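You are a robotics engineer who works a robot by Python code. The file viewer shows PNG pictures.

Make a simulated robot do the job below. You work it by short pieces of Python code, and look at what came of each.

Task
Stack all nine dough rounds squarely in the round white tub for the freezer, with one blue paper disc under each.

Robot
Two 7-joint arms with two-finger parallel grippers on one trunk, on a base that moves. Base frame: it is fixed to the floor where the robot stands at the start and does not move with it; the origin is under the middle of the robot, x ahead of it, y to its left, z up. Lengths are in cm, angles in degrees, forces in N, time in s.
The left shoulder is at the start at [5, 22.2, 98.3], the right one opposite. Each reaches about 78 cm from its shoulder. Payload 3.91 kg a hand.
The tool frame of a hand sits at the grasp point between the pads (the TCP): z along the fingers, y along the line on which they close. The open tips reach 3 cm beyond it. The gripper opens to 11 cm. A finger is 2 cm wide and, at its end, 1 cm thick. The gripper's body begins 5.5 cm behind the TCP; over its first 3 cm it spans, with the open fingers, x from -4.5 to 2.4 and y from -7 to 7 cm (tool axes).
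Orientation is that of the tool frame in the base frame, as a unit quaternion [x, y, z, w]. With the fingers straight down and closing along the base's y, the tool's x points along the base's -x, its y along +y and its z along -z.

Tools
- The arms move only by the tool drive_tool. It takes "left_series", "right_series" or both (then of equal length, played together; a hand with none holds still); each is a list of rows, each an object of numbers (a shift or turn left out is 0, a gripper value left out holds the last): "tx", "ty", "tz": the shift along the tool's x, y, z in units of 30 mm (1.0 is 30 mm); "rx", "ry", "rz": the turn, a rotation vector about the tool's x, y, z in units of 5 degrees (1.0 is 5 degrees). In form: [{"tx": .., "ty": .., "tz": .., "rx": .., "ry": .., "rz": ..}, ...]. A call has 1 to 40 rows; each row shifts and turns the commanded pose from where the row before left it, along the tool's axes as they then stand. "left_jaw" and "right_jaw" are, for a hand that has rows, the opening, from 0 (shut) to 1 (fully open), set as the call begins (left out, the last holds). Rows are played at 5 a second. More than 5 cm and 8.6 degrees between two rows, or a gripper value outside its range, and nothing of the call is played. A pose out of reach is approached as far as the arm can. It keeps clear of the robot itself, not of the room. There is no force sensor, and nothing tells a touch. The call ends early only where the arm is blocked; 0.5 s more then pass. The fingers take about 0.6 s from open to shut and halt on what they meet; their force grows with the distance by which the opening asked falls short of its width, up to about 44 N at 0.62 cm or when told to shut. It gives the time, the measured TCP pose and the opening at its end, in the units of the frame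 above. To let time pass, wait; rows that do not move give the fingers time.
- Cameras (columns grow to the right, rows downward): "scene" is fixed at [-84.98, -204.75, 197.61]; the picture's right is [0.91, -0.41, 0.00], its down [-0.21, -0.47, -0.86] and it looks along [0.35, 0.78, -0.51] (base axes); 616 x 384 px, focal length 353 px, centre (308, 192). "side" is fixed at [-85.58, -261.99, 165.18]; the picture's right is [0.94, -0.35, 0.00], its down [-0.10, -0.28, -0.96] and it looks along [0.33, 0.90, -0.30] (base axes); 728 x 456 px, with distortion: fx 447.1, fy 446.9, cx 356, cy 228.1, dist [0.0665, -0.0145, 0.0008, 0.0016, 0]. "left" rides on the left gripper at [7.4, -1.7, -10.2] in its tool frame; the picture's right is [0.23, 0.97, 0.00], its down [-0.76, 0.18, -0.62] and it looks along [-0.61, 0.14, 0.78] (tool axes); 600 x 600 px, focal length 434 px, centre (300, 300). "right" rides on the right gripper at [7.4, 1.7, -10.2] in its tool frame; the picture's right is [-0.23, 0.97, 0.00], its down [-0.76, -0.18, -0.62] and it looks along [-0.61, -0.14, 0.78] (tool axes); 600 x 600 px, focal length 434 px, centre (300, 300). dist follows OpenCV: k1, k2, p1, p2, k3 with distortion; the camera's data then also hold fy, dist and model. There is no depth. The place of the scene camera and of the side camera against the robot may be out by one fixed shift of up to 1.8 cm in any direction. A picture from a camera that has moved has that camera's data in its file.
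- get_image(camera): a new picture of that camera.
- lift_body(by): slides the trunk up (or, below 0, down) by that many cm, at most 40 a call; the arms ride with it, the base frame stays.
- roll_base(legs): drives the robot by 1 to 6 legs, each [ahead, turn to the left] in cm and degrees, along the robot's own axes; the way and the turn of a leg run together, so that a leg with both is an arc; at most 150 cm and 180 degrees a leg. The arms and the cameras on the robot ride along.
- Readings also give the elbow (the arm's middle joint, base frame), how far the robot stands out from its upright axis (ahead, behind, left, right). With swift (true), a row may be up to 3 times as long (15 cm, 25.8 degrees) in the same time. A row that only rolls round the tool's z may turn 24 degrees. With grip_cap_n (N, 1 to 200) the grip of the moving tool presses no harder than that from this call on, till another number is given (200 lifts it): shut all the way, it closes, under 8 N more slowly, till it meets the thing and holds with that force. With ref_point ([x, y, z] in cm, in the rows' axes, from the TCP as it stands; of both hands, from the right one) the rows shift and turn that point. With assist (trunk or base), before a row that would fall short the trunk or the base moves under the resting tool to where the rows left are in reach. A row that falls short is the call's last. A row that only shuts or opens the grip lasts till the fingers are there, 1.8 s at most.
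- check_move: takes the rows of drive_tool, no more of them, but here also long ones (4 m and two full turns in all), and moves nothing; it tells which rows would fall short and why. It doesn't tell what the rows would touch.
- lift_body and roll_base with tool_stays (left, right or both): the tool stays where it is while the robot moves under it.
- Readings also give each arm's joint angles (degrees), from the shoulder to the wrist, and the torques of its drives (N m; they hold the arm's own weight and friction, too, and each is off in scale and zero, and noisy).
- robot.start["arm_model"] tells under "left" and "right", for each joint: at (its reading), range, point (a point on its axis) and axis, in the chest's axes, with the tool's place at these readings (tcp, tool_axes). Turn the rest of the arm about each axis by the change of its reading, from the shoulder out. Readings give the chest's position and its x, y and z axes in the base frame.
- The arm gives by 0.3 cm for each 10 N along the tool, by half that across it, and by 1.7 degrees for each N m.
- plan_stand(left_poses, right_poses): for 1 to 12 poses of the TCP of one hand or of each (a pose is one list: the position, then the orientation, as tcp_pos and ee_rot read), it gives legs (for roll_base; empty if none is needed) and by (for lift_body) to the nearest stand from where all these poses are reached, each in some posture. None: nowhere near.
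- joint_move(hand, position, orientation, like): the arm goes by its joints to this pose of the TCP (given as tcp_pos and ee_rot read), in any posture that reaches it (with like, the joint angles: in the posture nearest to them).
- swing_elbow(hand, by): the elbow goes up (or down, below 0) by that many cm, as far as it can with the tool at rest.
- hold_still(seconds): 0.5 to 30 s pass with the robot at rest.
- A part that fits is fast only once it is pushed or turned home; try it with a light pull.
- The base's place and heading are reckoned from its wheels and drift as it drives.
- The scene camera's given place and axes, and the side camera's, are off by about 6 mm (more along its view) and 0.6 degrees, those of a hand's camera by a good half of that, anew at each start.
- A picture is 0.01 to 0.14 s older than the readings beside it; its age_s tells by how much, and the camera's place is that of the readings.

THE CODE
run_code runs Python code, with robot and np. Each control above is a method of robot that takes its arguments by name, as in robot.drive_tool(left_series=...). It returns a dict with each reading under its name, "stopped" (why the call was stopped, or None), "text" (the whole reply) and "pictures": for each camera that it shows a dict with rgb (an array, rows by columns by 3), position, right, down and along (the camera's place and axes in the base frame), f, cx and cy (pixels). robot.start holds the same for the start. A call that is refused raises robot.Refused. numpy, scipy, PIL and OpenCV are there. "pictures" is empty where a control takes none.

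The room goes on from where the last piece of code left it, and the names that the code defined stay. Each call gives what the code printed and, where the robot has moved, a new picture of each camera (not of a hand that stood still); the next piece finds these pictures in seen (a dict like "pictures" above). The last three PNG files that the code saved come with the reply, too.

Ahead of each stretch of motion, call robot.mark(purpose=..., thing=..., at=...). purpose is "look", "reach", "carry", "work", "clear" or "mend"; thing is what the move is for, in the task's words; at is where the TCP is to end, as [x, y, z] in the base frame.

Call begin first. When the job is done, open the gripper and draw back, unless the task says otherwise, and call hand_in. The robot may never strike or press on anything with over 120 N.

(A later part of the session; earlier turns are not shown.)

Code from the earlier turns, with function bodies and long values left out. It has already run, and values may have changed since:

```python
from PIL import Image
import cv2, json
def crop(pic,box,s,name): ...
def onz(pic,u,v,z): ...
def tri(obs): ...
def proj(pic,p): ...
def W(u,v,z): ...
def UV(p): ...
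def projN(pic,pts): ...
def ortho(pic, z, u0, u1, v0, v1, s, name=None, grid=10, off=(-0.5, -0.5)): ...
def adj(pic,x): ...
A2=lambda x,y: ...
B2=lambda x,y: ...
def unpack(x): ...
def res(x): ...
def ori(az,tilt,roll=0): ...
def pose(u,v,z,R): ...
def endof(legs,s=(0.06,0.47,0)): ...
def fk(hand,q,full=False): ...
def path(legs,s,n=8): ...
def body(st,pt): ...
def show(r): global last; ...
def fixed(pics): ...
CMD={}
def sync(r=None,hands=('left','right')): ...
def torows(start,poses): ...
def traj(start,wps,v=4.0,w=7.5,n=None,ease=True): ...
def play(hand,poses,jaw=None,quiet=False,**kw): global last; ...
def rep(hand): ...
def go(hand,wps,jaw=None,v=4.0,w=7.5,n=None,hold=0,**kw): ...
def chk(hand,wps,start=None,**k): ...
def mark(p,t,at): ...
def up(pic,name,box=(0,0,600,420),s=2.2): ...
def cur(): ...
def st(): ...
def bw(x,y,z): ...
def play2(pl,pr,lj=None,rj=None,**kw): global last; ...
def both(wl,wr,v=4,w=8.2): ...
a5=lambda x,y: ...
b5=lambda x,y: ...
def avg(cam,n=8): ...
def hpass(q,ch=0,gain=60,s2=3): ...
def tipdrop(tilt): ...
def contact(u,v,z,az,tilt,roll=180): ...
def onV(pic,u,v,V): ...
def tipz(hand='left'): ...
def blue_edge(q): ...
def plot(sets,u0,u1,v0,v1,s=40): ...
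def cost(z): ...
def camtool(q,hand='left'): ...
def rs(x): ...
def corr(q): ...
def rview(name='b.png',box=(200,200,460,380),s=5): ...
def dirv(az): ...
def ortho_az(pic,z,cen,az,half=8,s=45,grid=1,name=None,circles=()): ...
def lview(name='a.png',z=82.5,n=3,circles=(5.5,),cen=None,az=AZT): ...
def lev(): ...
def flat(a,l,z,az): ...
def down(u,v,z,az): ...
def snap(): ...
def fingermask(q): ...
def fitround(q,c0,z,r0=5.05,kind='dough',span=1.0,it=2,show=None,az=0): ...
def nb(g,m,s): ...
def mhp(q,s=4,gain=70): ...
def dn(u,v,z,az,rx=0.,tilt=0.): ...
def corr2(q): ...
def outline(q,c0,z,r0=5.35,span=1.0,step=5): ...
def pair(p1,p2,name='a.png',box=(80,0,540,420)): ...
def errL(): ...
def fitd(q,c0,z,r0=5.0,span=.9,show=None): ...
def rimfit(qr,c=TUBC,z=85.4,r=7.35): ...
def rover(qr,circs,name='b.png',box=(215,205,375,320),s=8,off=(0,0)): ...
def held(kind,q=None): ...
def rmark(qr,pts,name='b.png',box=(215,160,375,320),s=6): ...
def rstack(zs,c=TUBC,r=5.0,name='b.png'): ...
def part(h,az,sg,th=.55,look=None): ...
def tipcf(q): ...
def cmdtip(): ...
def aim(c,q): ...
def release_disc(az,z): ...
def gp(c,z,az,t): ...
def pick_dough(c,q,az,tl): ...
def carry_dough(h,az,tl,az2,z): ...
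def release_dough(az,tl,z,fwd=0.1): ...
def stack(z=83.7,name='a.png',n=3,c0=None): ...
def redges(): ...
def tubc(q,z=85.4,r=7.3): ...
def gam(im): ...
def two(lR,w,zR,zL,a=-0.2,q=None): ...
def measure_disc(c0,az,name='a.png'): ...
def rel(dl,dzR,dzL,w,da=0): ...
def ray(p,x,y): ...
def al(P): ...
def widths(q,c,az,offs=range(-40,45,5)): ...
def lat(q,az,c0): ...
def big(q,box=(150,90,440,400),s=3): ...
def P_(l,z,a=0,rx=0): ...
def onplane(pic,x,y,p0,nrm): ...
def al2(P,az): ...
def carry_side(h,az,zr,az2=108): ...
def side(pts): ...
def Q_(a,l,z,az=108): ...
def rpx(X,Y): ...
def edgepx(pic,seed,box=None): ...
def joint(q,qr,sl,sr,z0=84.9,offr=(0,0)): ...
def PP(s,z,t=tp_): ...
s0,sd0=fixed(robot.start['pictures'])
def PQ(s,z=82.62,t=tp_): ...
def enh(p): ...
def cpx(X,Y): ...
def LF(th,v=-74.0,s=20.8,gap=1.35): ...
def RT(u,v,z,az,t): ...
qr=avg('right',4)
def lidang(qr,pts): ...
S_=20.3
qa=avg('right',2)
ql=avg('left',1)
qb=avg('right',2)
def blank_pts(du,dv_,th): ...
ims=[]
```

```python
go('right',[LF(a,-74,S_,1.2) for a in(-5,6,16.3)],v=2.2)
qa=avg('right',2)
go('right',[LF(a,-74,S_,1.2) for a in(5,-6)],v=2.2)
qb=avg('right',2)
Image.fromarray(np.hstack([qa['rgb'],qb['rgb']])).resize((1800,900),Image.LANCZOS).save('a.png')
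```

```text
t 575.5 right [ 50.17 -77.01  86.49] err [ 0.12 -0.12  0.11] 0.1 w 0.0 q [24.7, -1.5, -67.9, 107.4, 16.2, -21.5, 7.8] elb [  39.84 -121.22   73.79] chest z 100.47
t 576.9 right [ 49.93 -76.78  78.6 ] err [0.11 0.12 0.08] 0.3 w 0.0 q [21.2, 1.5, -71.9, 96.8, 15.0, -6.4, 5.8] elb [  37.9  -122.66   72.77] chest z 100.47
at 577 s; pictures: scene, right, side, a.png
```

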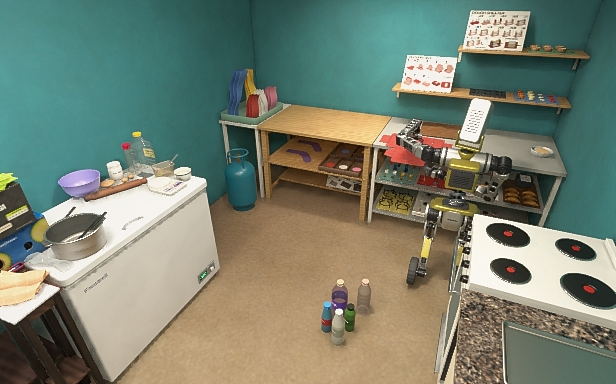

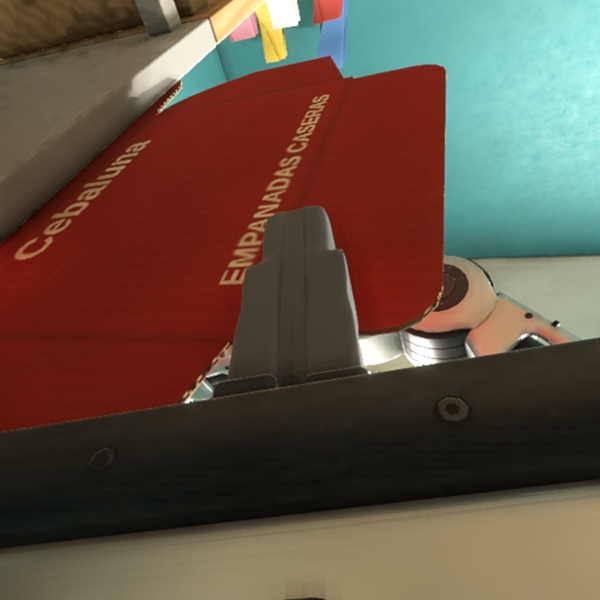

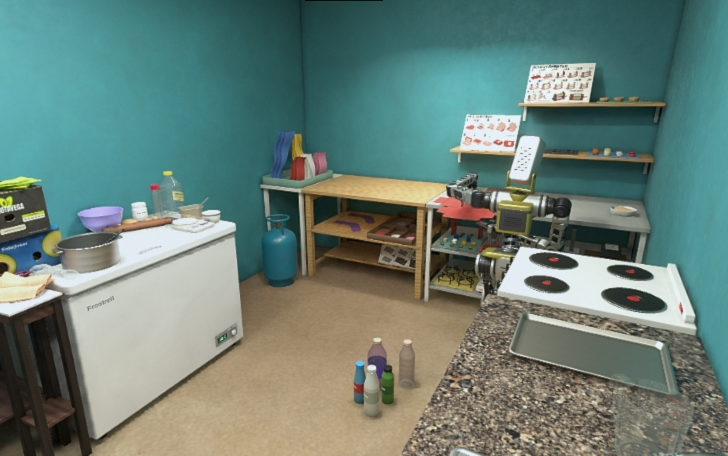

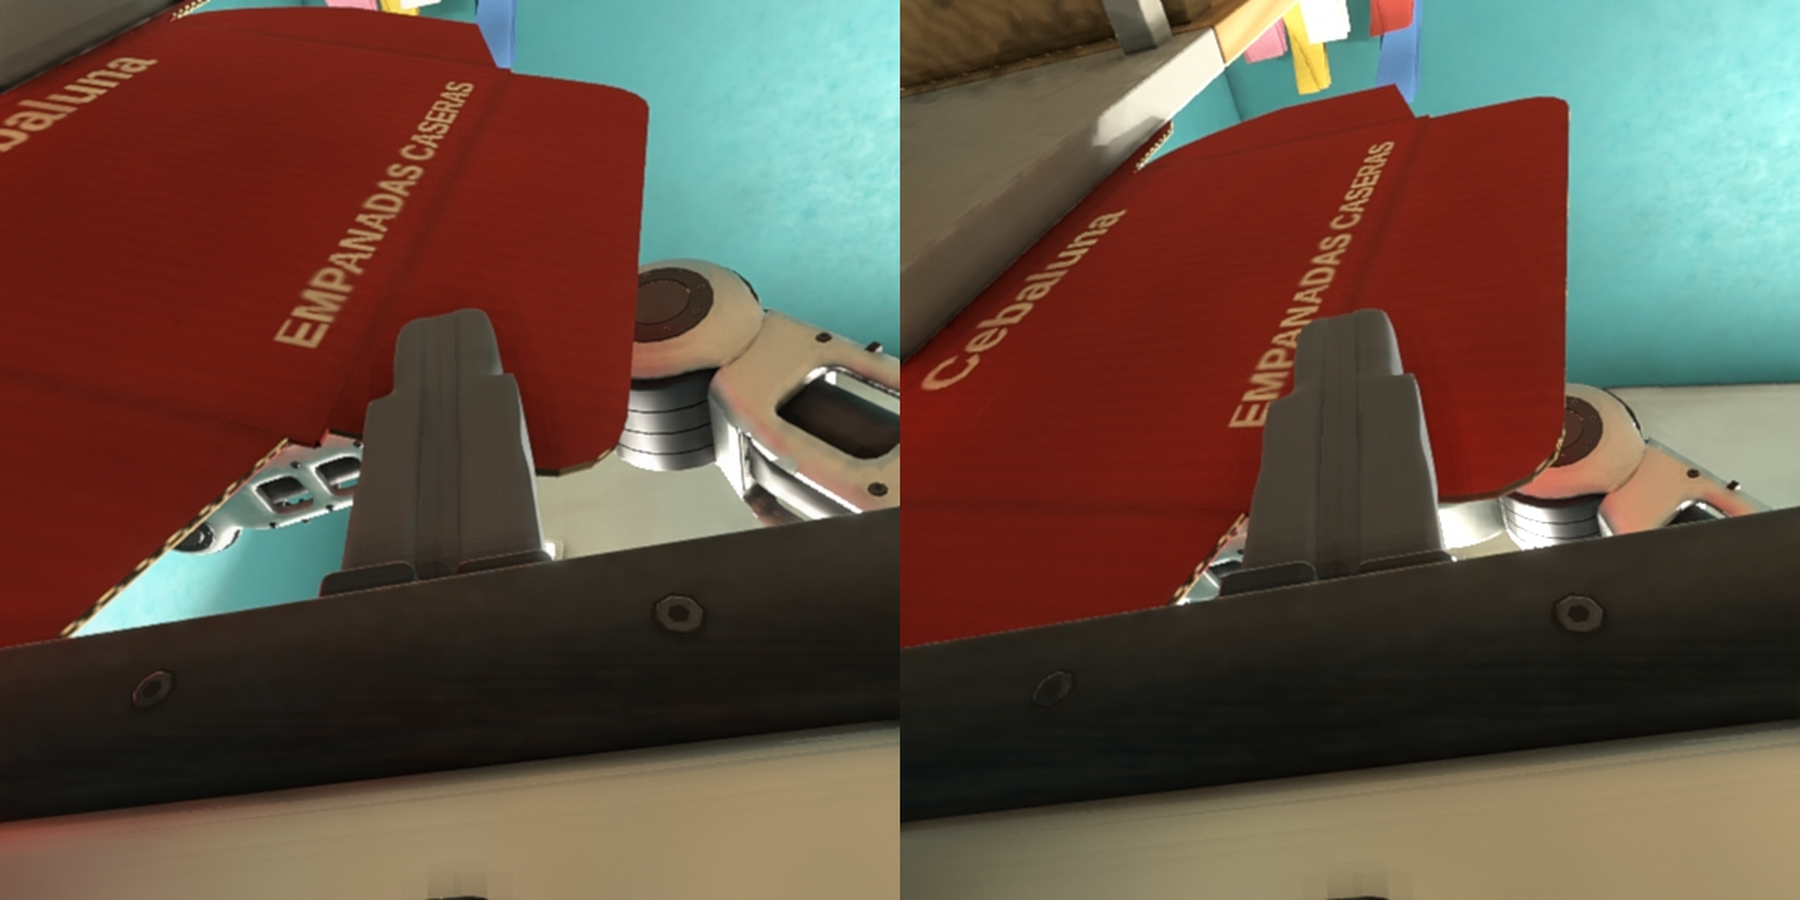

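```python
lidang(qa,dict(crease=(338,47),end=(433,64)));lidang(qb,dict(crease=(351,78),end=(445,66)))
s1,sd1=fixed({'scene':avg('scene',4),'side':avg('side',4)})
ims=[]
for pic,box in((s1,(375,127,455,177)),(sd1,(425,189,510,229))):
    S=16;im=np.array(Image.fromarray(pic['rgb']).crop(box).resize(((box[2]-box[0])*S,(box[3]-box[1])*S),Image.LANCZOS))
    for th,col in((0,(255,255,0)),):
        x,y=projN(pic,blank_pts(0,0,th))
        for a,b in zip(x,y): cv2.circle(im,(int((a-box[0])*S),int((b-box[1])*S)),4,col,-1)
    ims.append(im[:,:1280])
Image.fromarray(np.vstack(ims)).save('a.png')
A=[np.hstack([ortho(p,82.25,38,112,-120,-28,8,grid=10) for p in pp]) for pp in((s0,sd0),(s1,sd1))]
Image.fromarray(np.vstack(A)).save('b.png')
```

```text
{'crease': (17.6, 16.0), 'end': (24.5, 16.7)}
{'crease': (17.7, -3.0), 'end': (24.4, -1.7)}
at 577 s; pictures: a.png, b.png
```

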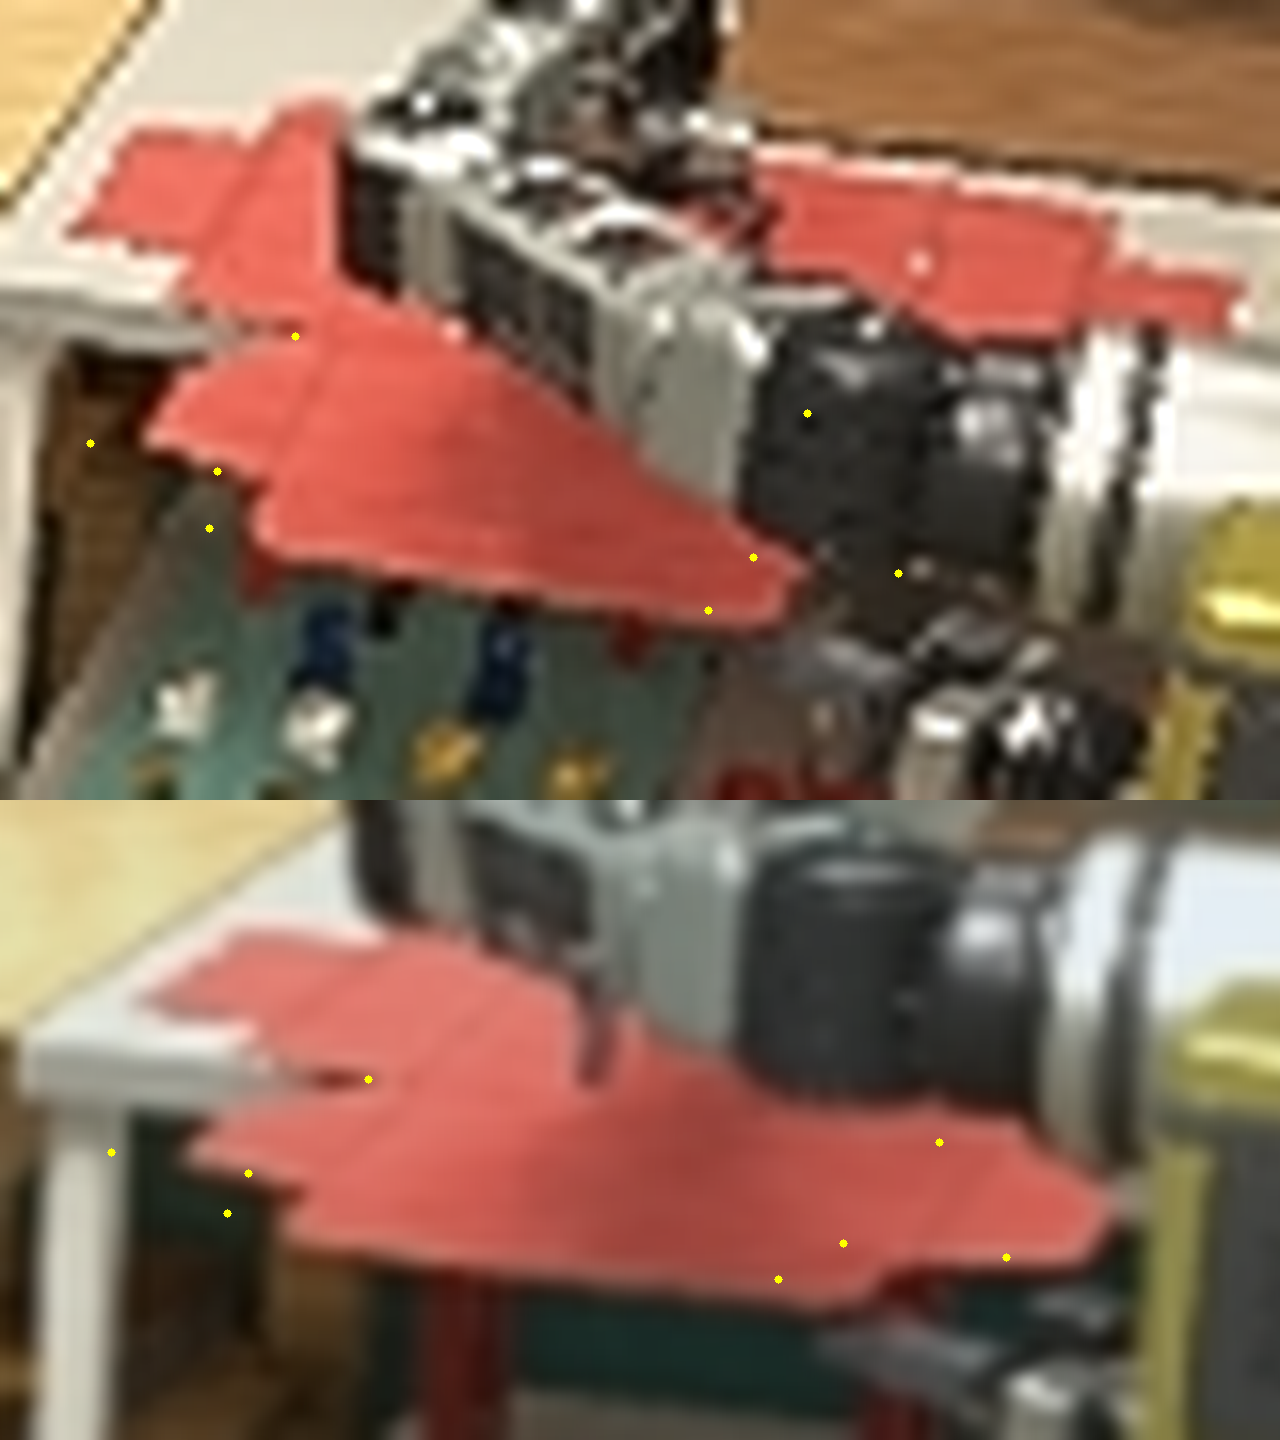

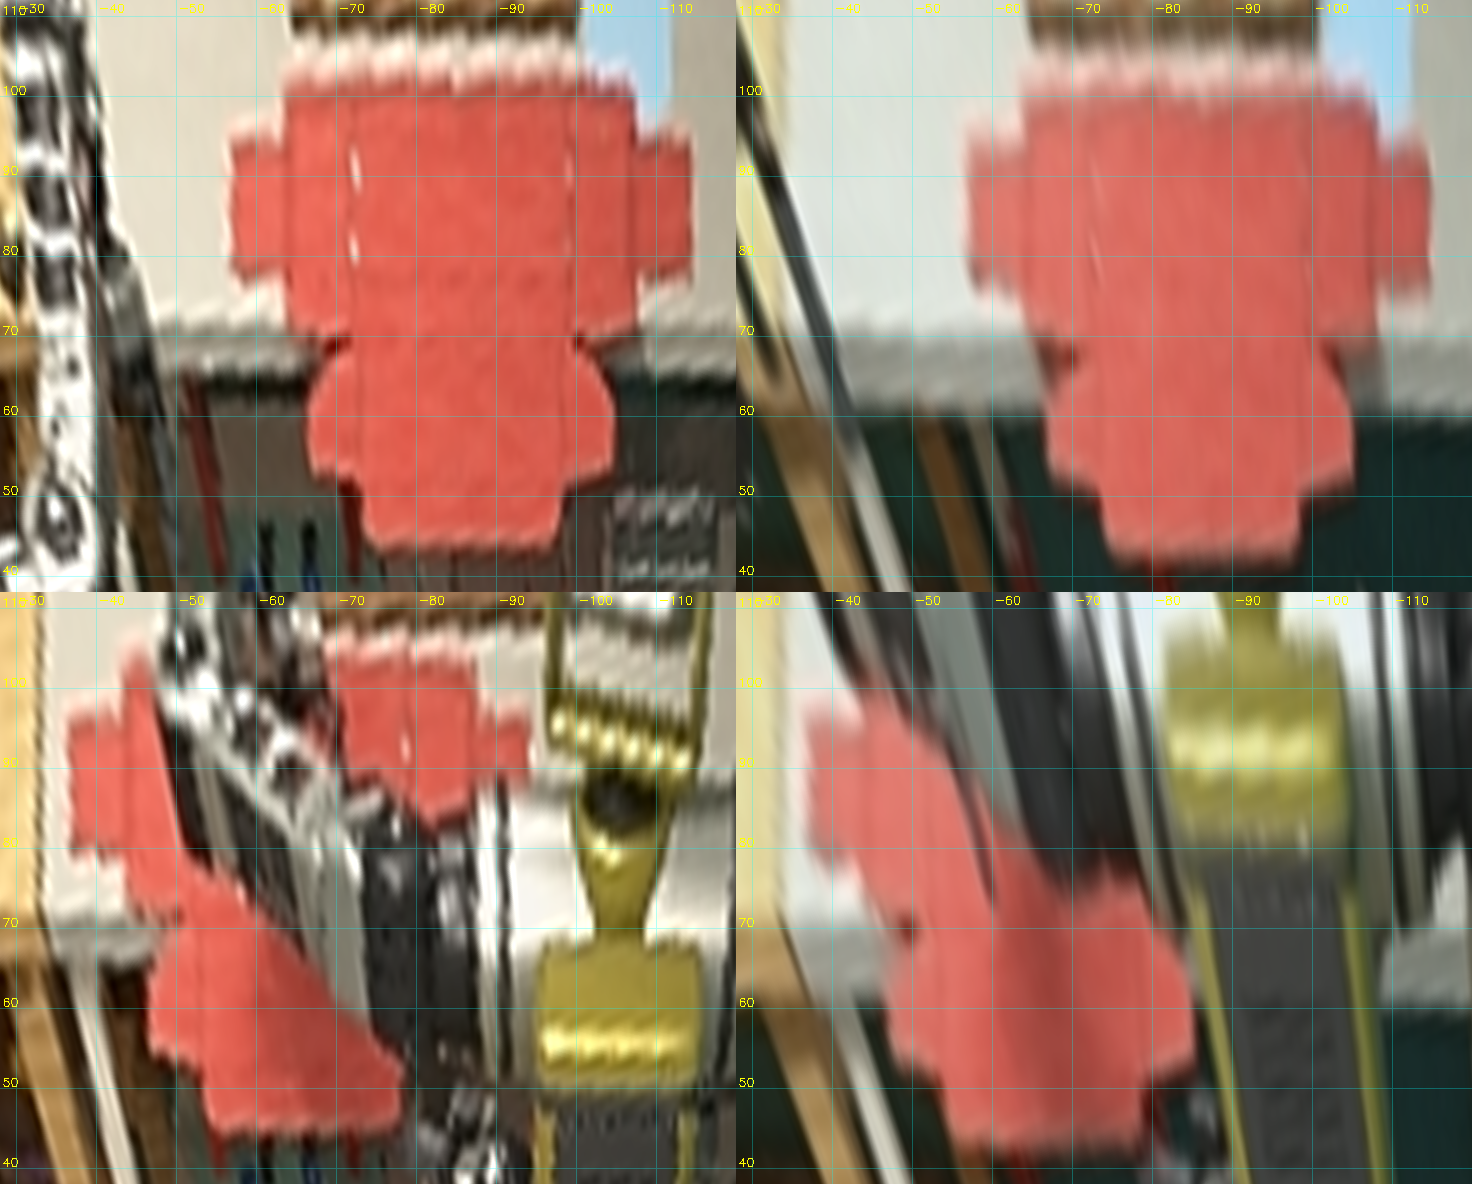

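```python
wr=[LF(-8,-81,S_,1.2),RT(52,-92,77.5,76,90),RT(58,-105,78.5,70,74),RT(62,-113,85,50,40),RT(63,-120,90,30,18)]
pr=traj(CMD['right'],wr,4.0,7.5);print(len(pr))
a0=np.array([74.2,-63.4]);a1=a0+[-1.45,-20.25]
n=len(pr);lag=4;m=n-lag
f=(1-np.cos(np.pi*np.arange(1,m+1)/m))/2
pl=[dn(*a0,81.92+0.16*min(1,(i+1)/2),180.8) for i in range(lag)]+[dn(*(a0+(a1-a0)*x),82.08,180.8-0.6*x) for x in f]
r=robot.check_move(left_series=torows(CMD['left'],pl),right_series=torows(CMD['right'],pr));print(r['text'])
for (p,R),(p2,R2) in zip(pr,pl): print(UV(p+R.apply([0,0,3])).round(1),'ear edge',round(UV(p2)[1]-19.2,1))
```

```text
19
every row is in reach
[ 50.6 -76.1  78.5] ear edge -82.6
[ 50.6 -79.9  78.2] ear edge -82.6
[ 50.8 -83.7  77.9] ear edge -82.6
[ 51.3 -87.6  77.7] ear edge -82.6
[ 51.9 -91.4  77.5] ear edge -82.8
[ 53.  -95.2  77.4] ear edge -83.5
[ 54.8 -99.2  77.7] ear edge -84.5
[  56.8 -102.8   78.1] ear edge -86.0
[  58.1 -105.3   78.6] ear edge -87.7
[  59.2 -107.    79.3] ear edge -89.6
[  60.  -108.5   80.4] ear edge -91.7
[  60.7 -109.8   81.8] ear edge -93.8
[  61.4 -111.1   83.2] ear edge -95.9
[  61.9 -112.5   84.6] ear edge -97.8
[  62.3 -114.1   85.8] ear edge -99.5
[  62.6 -115.7   87. ] ear edge -100.9
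[  62.8 -117.4   88.2] ear edge -102.0
[  63.  -119.2   89.5] ear edge -102.6
[  63. -120.   90.] ear edge -102.8
at 577 s; pictures: scene, side
```

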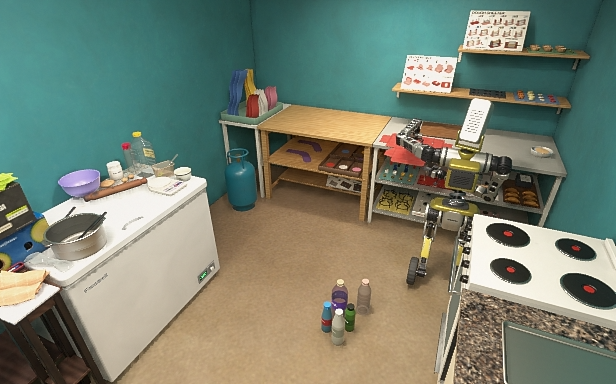

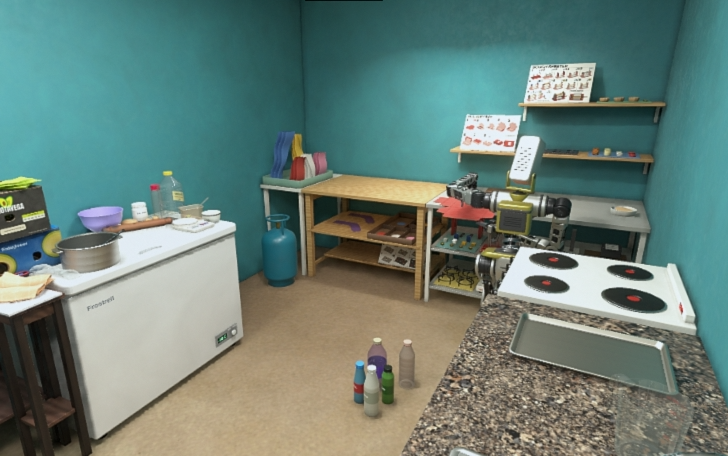

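```python
mark('mend','red carton blank',pl[-1][0])
play2(pl,pr,lj=1.0,rj=1.0)
ql=corr2(avg('left',3));print(tipcf(ql))
ortho(enh(ql),82.25,62,86,-100,-66,26,grid=5,name='a.png')
s1,sd1=fixed({'scene':avg('scene',4),'side':avg('side',4)})
A=[np.hstack([ortho(p,82.25,38,112,-120,-28,8,grid=10) for p in pp]) for pp in((s0,sd0),(s1,sd1))]
Image.fromarray(np.vstack(A)).save('b.png')
```

```text
t 581.1 left [ 72.57 -83.72  85.17] err [-0.18 -0.07  0.09] 0.4 w 10.96 q [87.9, 32.5, -78.9, 80.1, 86.4, -99.4, 46.0] elb [ 51.64 -64.57  99.63] chest z 100.23
t 581.1 right [  62.23 -120.41   92.96] err [0.04 0.05 0.11] 0.5 w 10.96 q [117.7, 58.6, -99.5, 121.4, 99.1, -79.7, 34.5] elb [  42.9  -148.31  107.85] chest z 100.23
[ 72.44 -83.78  82.42]
at 581 s; pictures: scene, right, left, side, a.png, b.png
```

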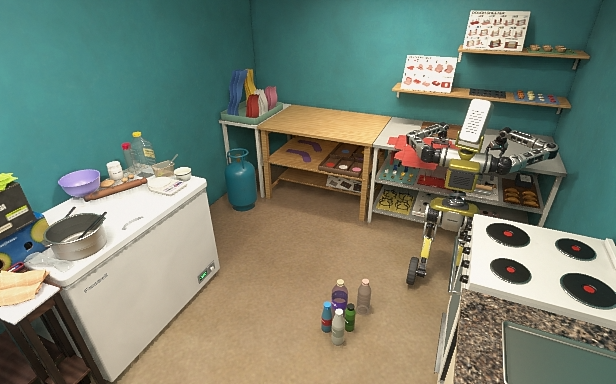

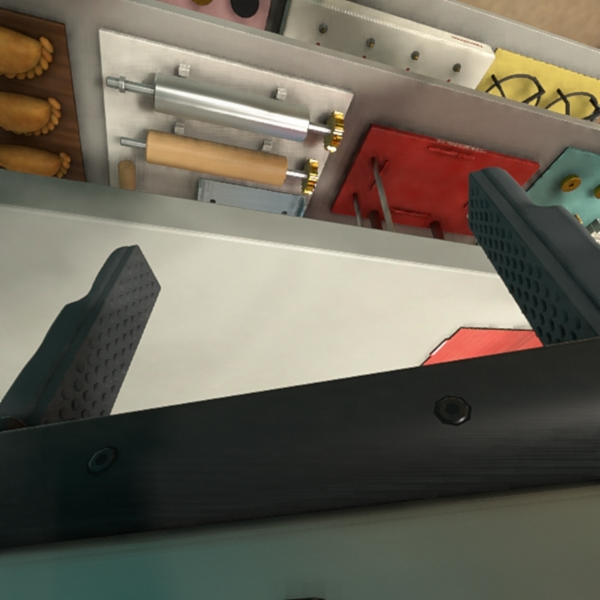

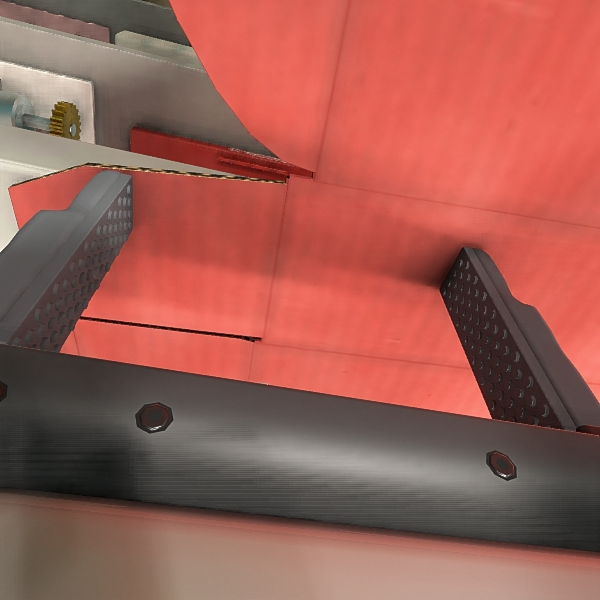

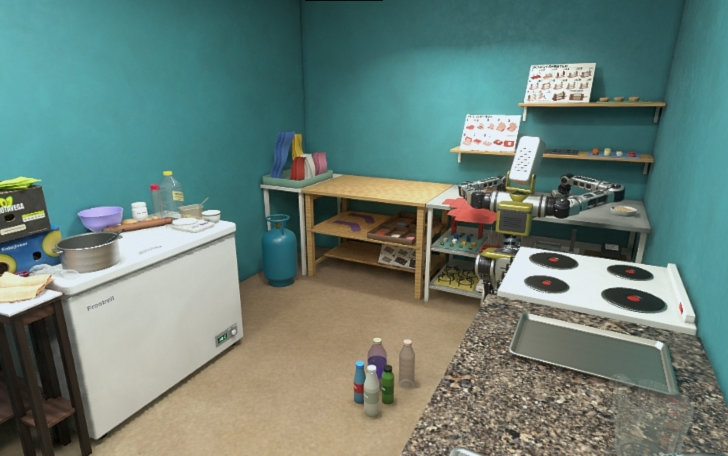

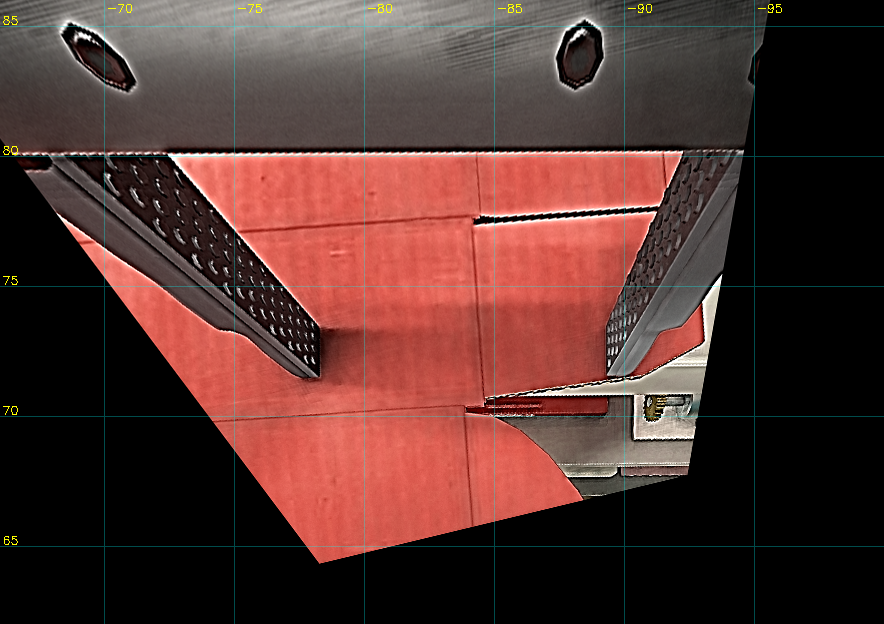

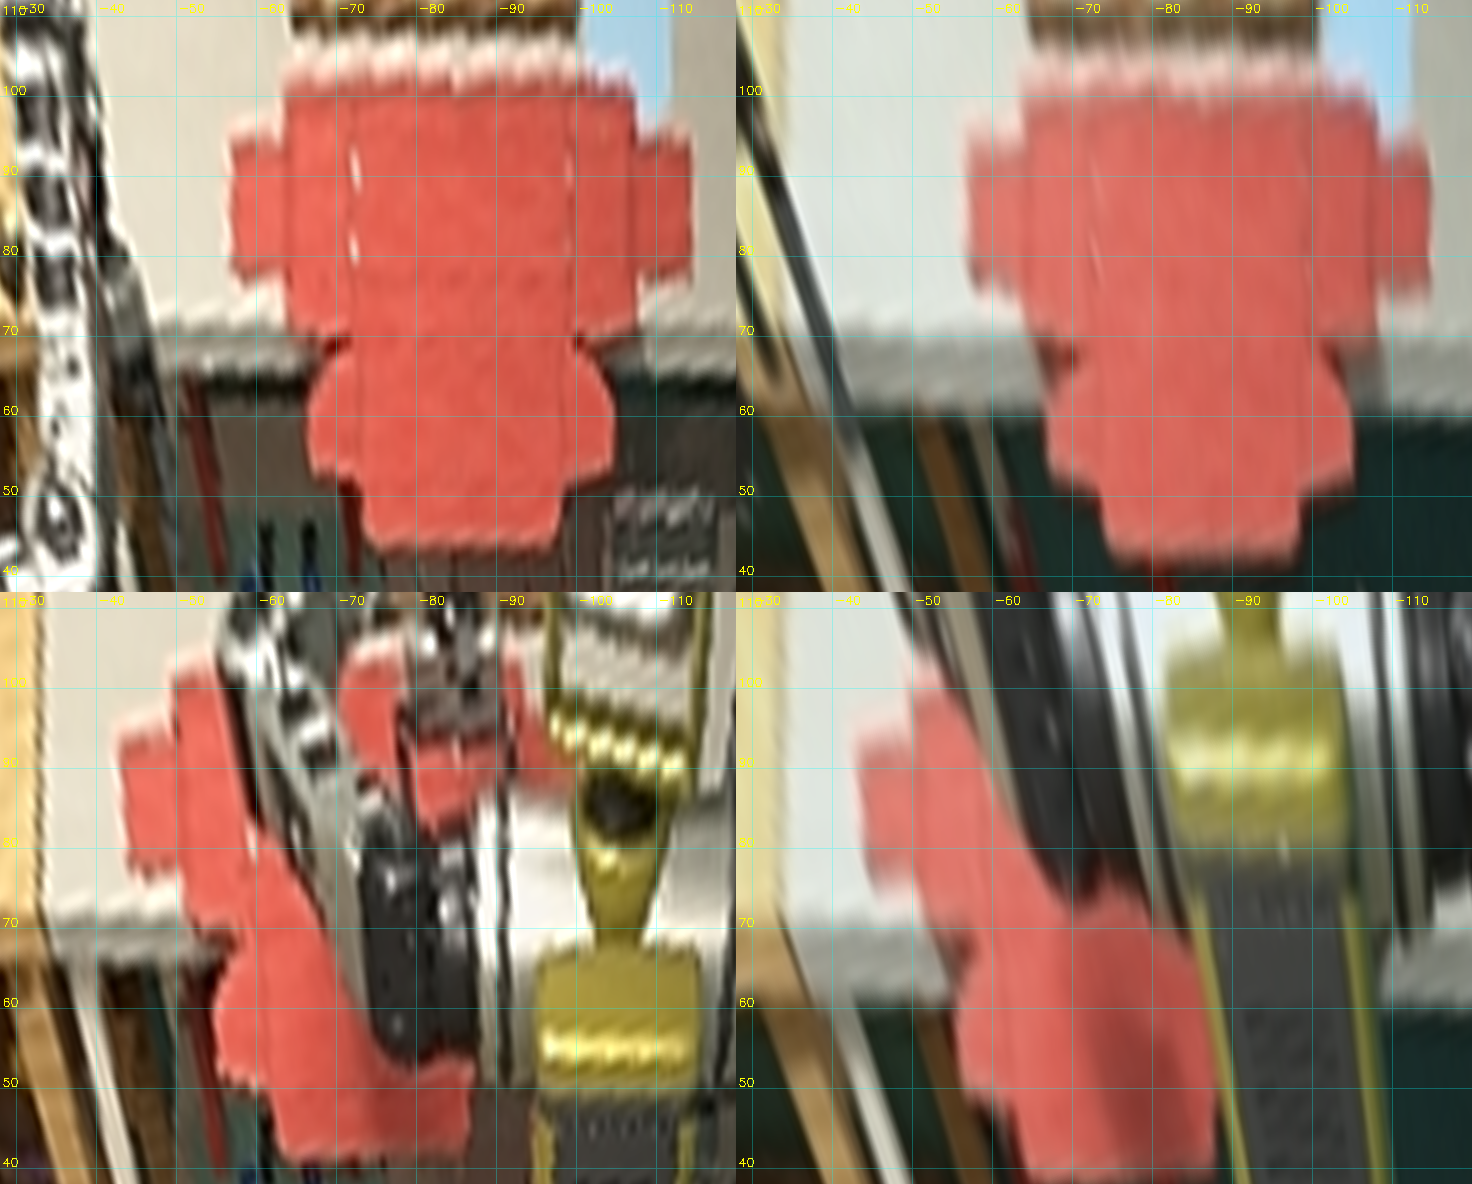

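```python
Hc=np.array([70.35,-83.9])+12.55*dirv(93.7);b0=Hc+10*dirv(3.7);b1=np.array([69.0,-83.7])+10*dirv(0.5)
mark('mend','red carton blank',contact(*b1,82.0,0.5,12,0)[0])
go('left',[dn(73.2,-83,83.6,180.2),contact(77.5,-74,84.6,3,9,0),contact(*b0,83.2,3.7,12,0),contact(*b0,82.0,3.7,12,0)],v=2.6)
p1=corr2(avg('left',3));print(lev(),tipcf(p1))
f=0.35
go('left',[contact(*(b0+(b1-b0)*f),82.0,3.7-3.2*f,12,0)],v=1.2)
p2=corr2(avg('left',3));print(lev(),tipcf(p2))
Image.fromarray(np.hstack([ortho(enh(p),82.25,70,92,-88,-58,24,grid=5) for p in(p1,p2)])).save('a.png')
```

```text
t 583.2 left [ 79.93 -70.77  85.33] err [ 0.05 -0.06  0.19] 0.2 w 11.0 q [87.1, 40.2, -77.3, 66.1, 78.0, -88.1, 26.8] elb [ 49.09 -61.25  99.52] chest z 100.57
0.13 [ 80.48 -70.69  82.65]
t 584.6 left [ 79.66 -75.21  85.42] err [-0.03  0.01  0.28] 0.5 w 11.01 q [88.5, 37.1, -79.8, 69.3, 78.9, -87.9, 32.6] elb [ 50.19 -62.7   99.89] chest z 100.2
-0.13 [ 80.24 -75.27  82.73]
at 585 s; pictures: scene, left, side, a.png
```

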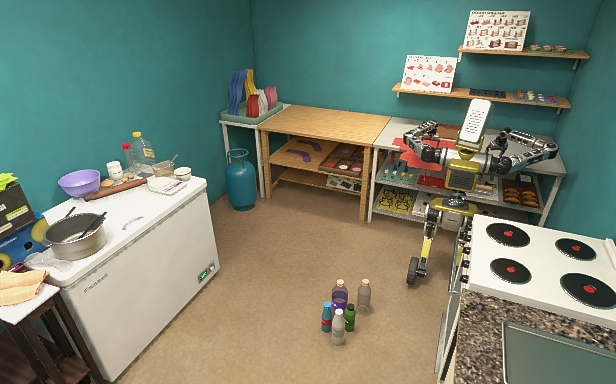

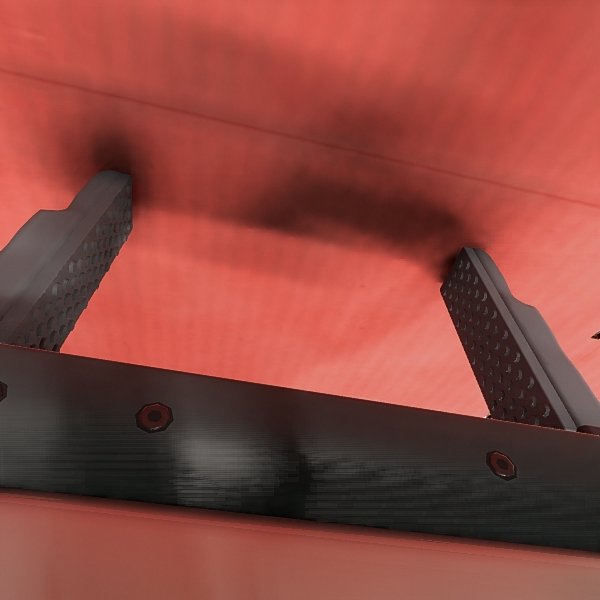

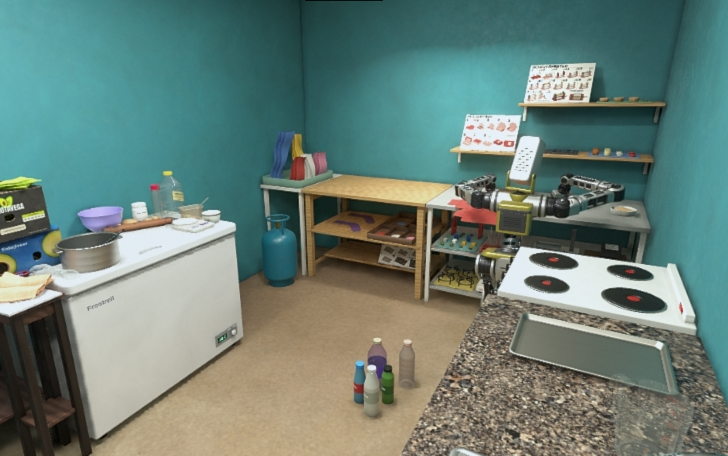

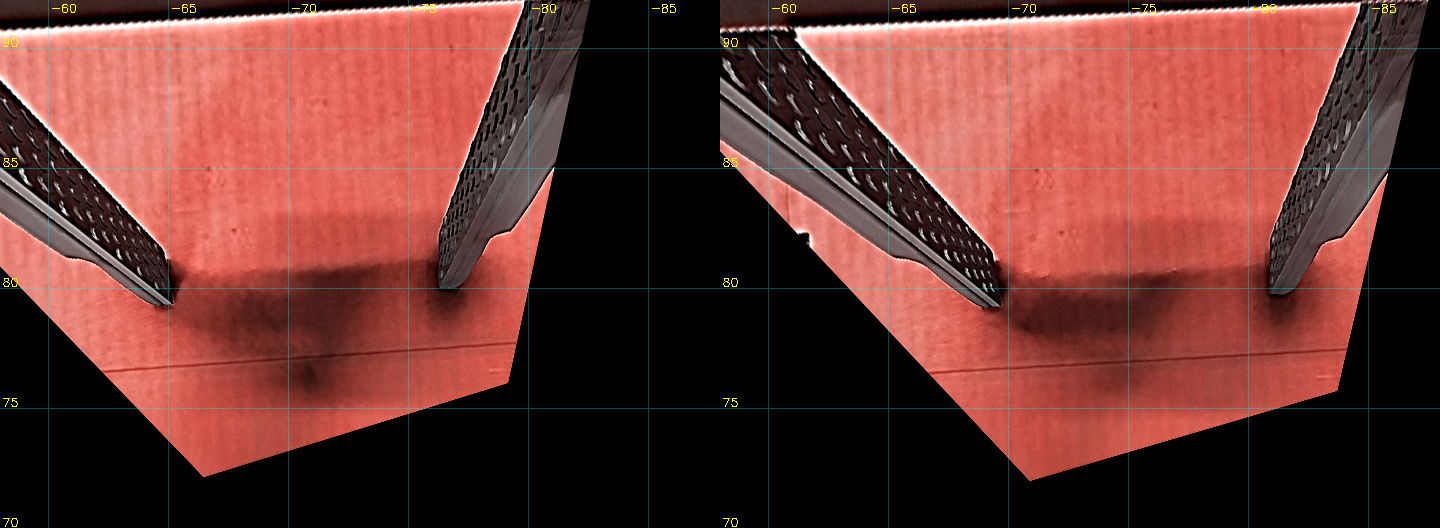

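```python
go('left',[contact(*b1,82.0,0.2,12,0)],v=1.5)
p3=corr2(avg('left',3));print(lev(),tipcf(p3))
Image.fromarray(np.hstack([ortho(enh(p),82.25,70,92,-96,-66,24,grid=5) for p in(p2,p3)])).save('a.png')
s1,sd1=fixed({'scene':avg('scene',4),'side':avg('side',4)})
A=[np.hstack([ortho(p,82.25,38,112,-120,-28,8,grid=10) for p in pp]) for pp in((s0,sd0),(s1,sd1))]
Image.fromarray(np.vstack(A)).save('b.png')
```

```text
t 586.3 left [ 79.51 -83.53  85.44] err [0.16 0.08 0.3 ] 0.5 w 11.0 q [88.1, 28.4, -79.3, 70.7, 77.0, -89.2, 40.1] elb [ 52.2  -66.71  99.87] chest z 100.21
0.08 [ 80.07 -83.56  82.62]
at 586 s; pictures: scene, left, side, a.png, b.png
```

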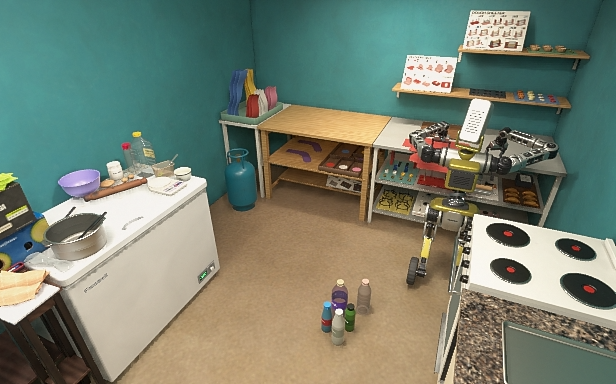

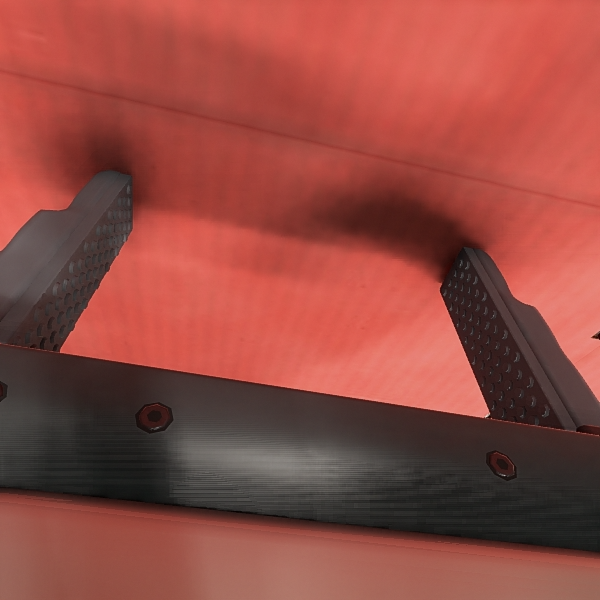

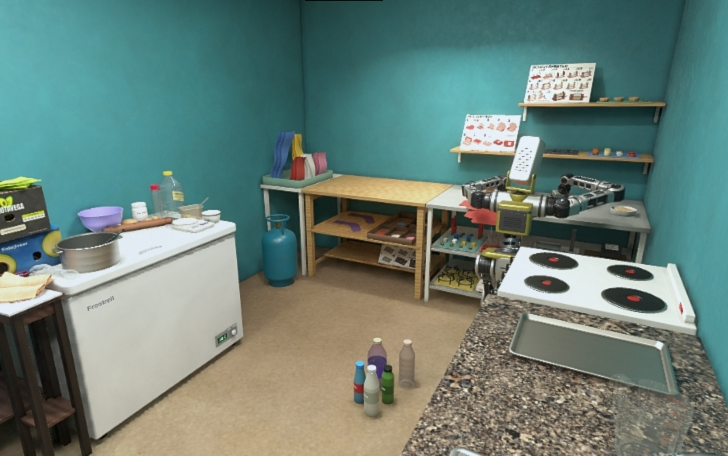

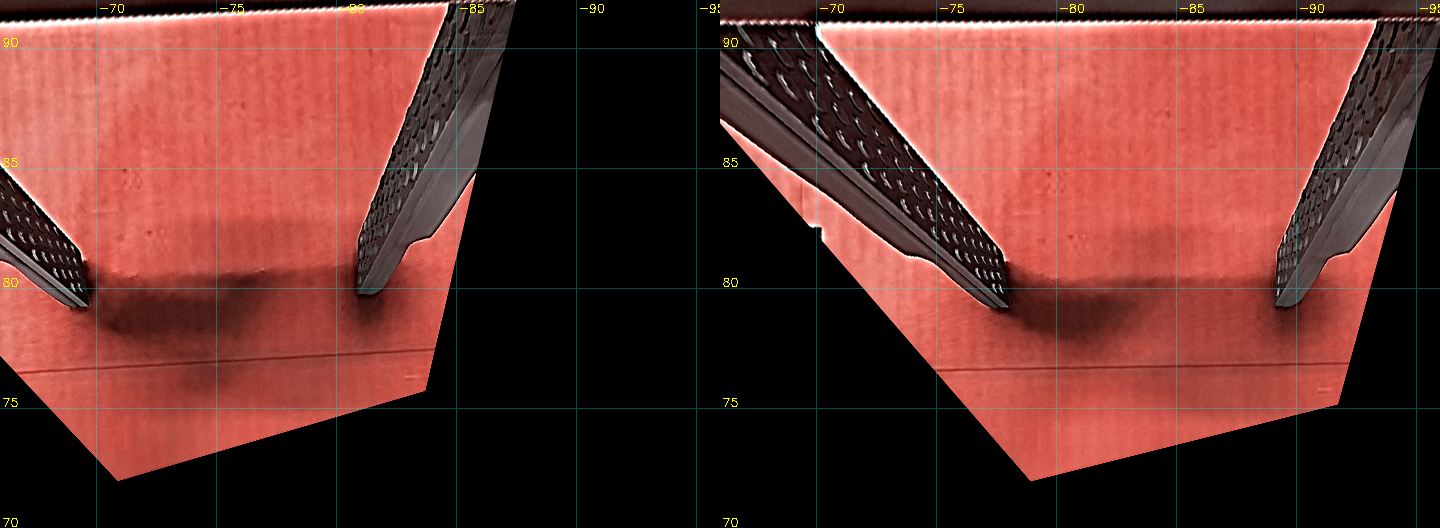

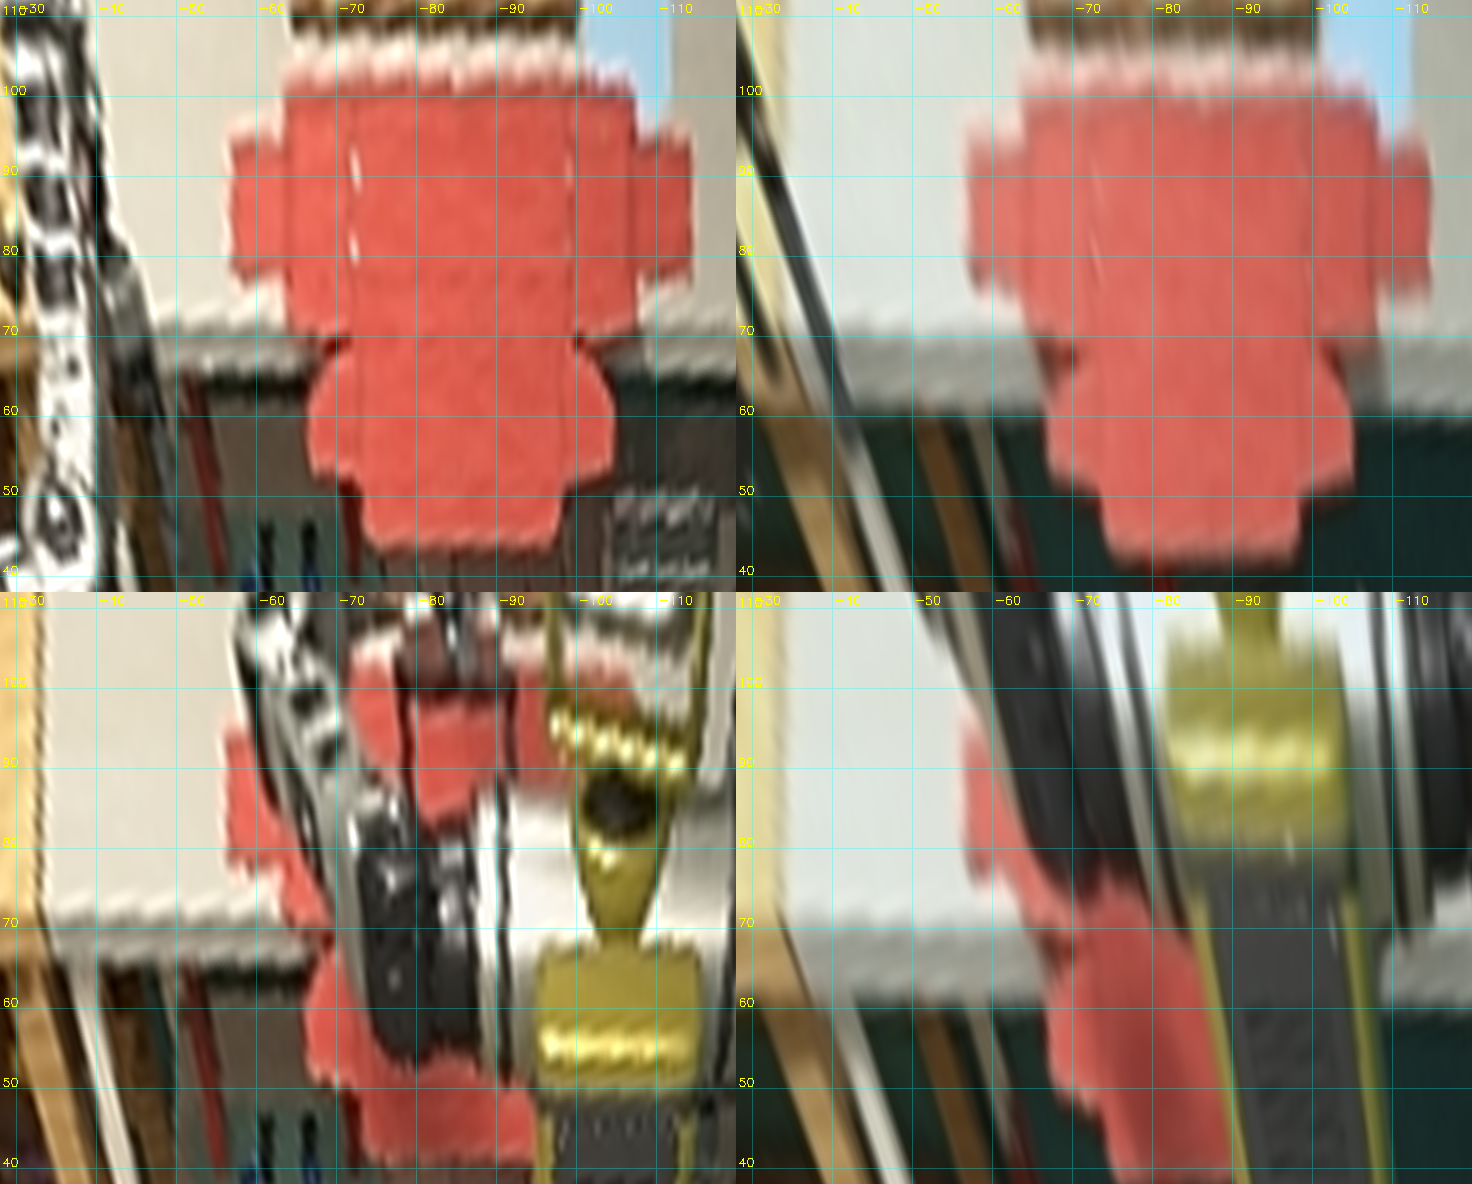

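```python
e_=contact(68,-76,99,0,25,0)
mark('clear','red carton blank',e_[0])
go('left',[contact(*b1,84.5,0.2,12,0),contact(75,-81,92,0,18,0),e_],v=3.2)
ql=avg('left',3);Image.fromarray(ql['rgb']).rotate(180).resize((900,900),Image.LANCZOS).save('a.png')
S1=avg('scene',6);SD1=avg('side',6)
S0=robot.start['pictures']['scene']['rgb'];SD0=robot.start['pictures']['side']['rgb']
def dif(a,b):
    a=cv2.GaussianBlur(a.astype('f4'),(0,0),.8);b=cv2.GaussianBlur(b.astype('f4'),(0,0),.8);b=b*np.median(a.reshape(-1,3)/np.maximum(b.reshape(-1,3),1),0)
    return np.clip(np.abs(a-b)*4,0,255).astype('u1')
Image.fromarray(np.vstack([np.hstack([S0,S1['rgb']]),np.hstack([dif(S0,S1['rgb']),cv2.resize(dif(SD0,SD1['rgb']),(616,384))])])).resize((1848,1152),Image.LANCZOS).save('b.png')
a=np.hstack([S0[125:175,505:575],S1['rgb'][125:175,505:575]]);b=np.hstack([SD0[188:238,588:658],SD1['rgb'][188:238,588:658]])
Image.fromarray(np.vstack([a,b])).resize((1400,1000),Image.LANCZOS).save('c.png')
```

```text
t 589.1 left [ 67.59 -76.25 102.21] err [-0.05 -0.25  0.07] 0.3 w 11.01 q [102.6, 53.0, -68.6, 104.4, 85.6, -102.5, 48.1] elb [ 43.59 -56.76 105.66] chest z 100.55
at 589 s; pictures: scene, left, side, a.png, b.png, c.png
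```

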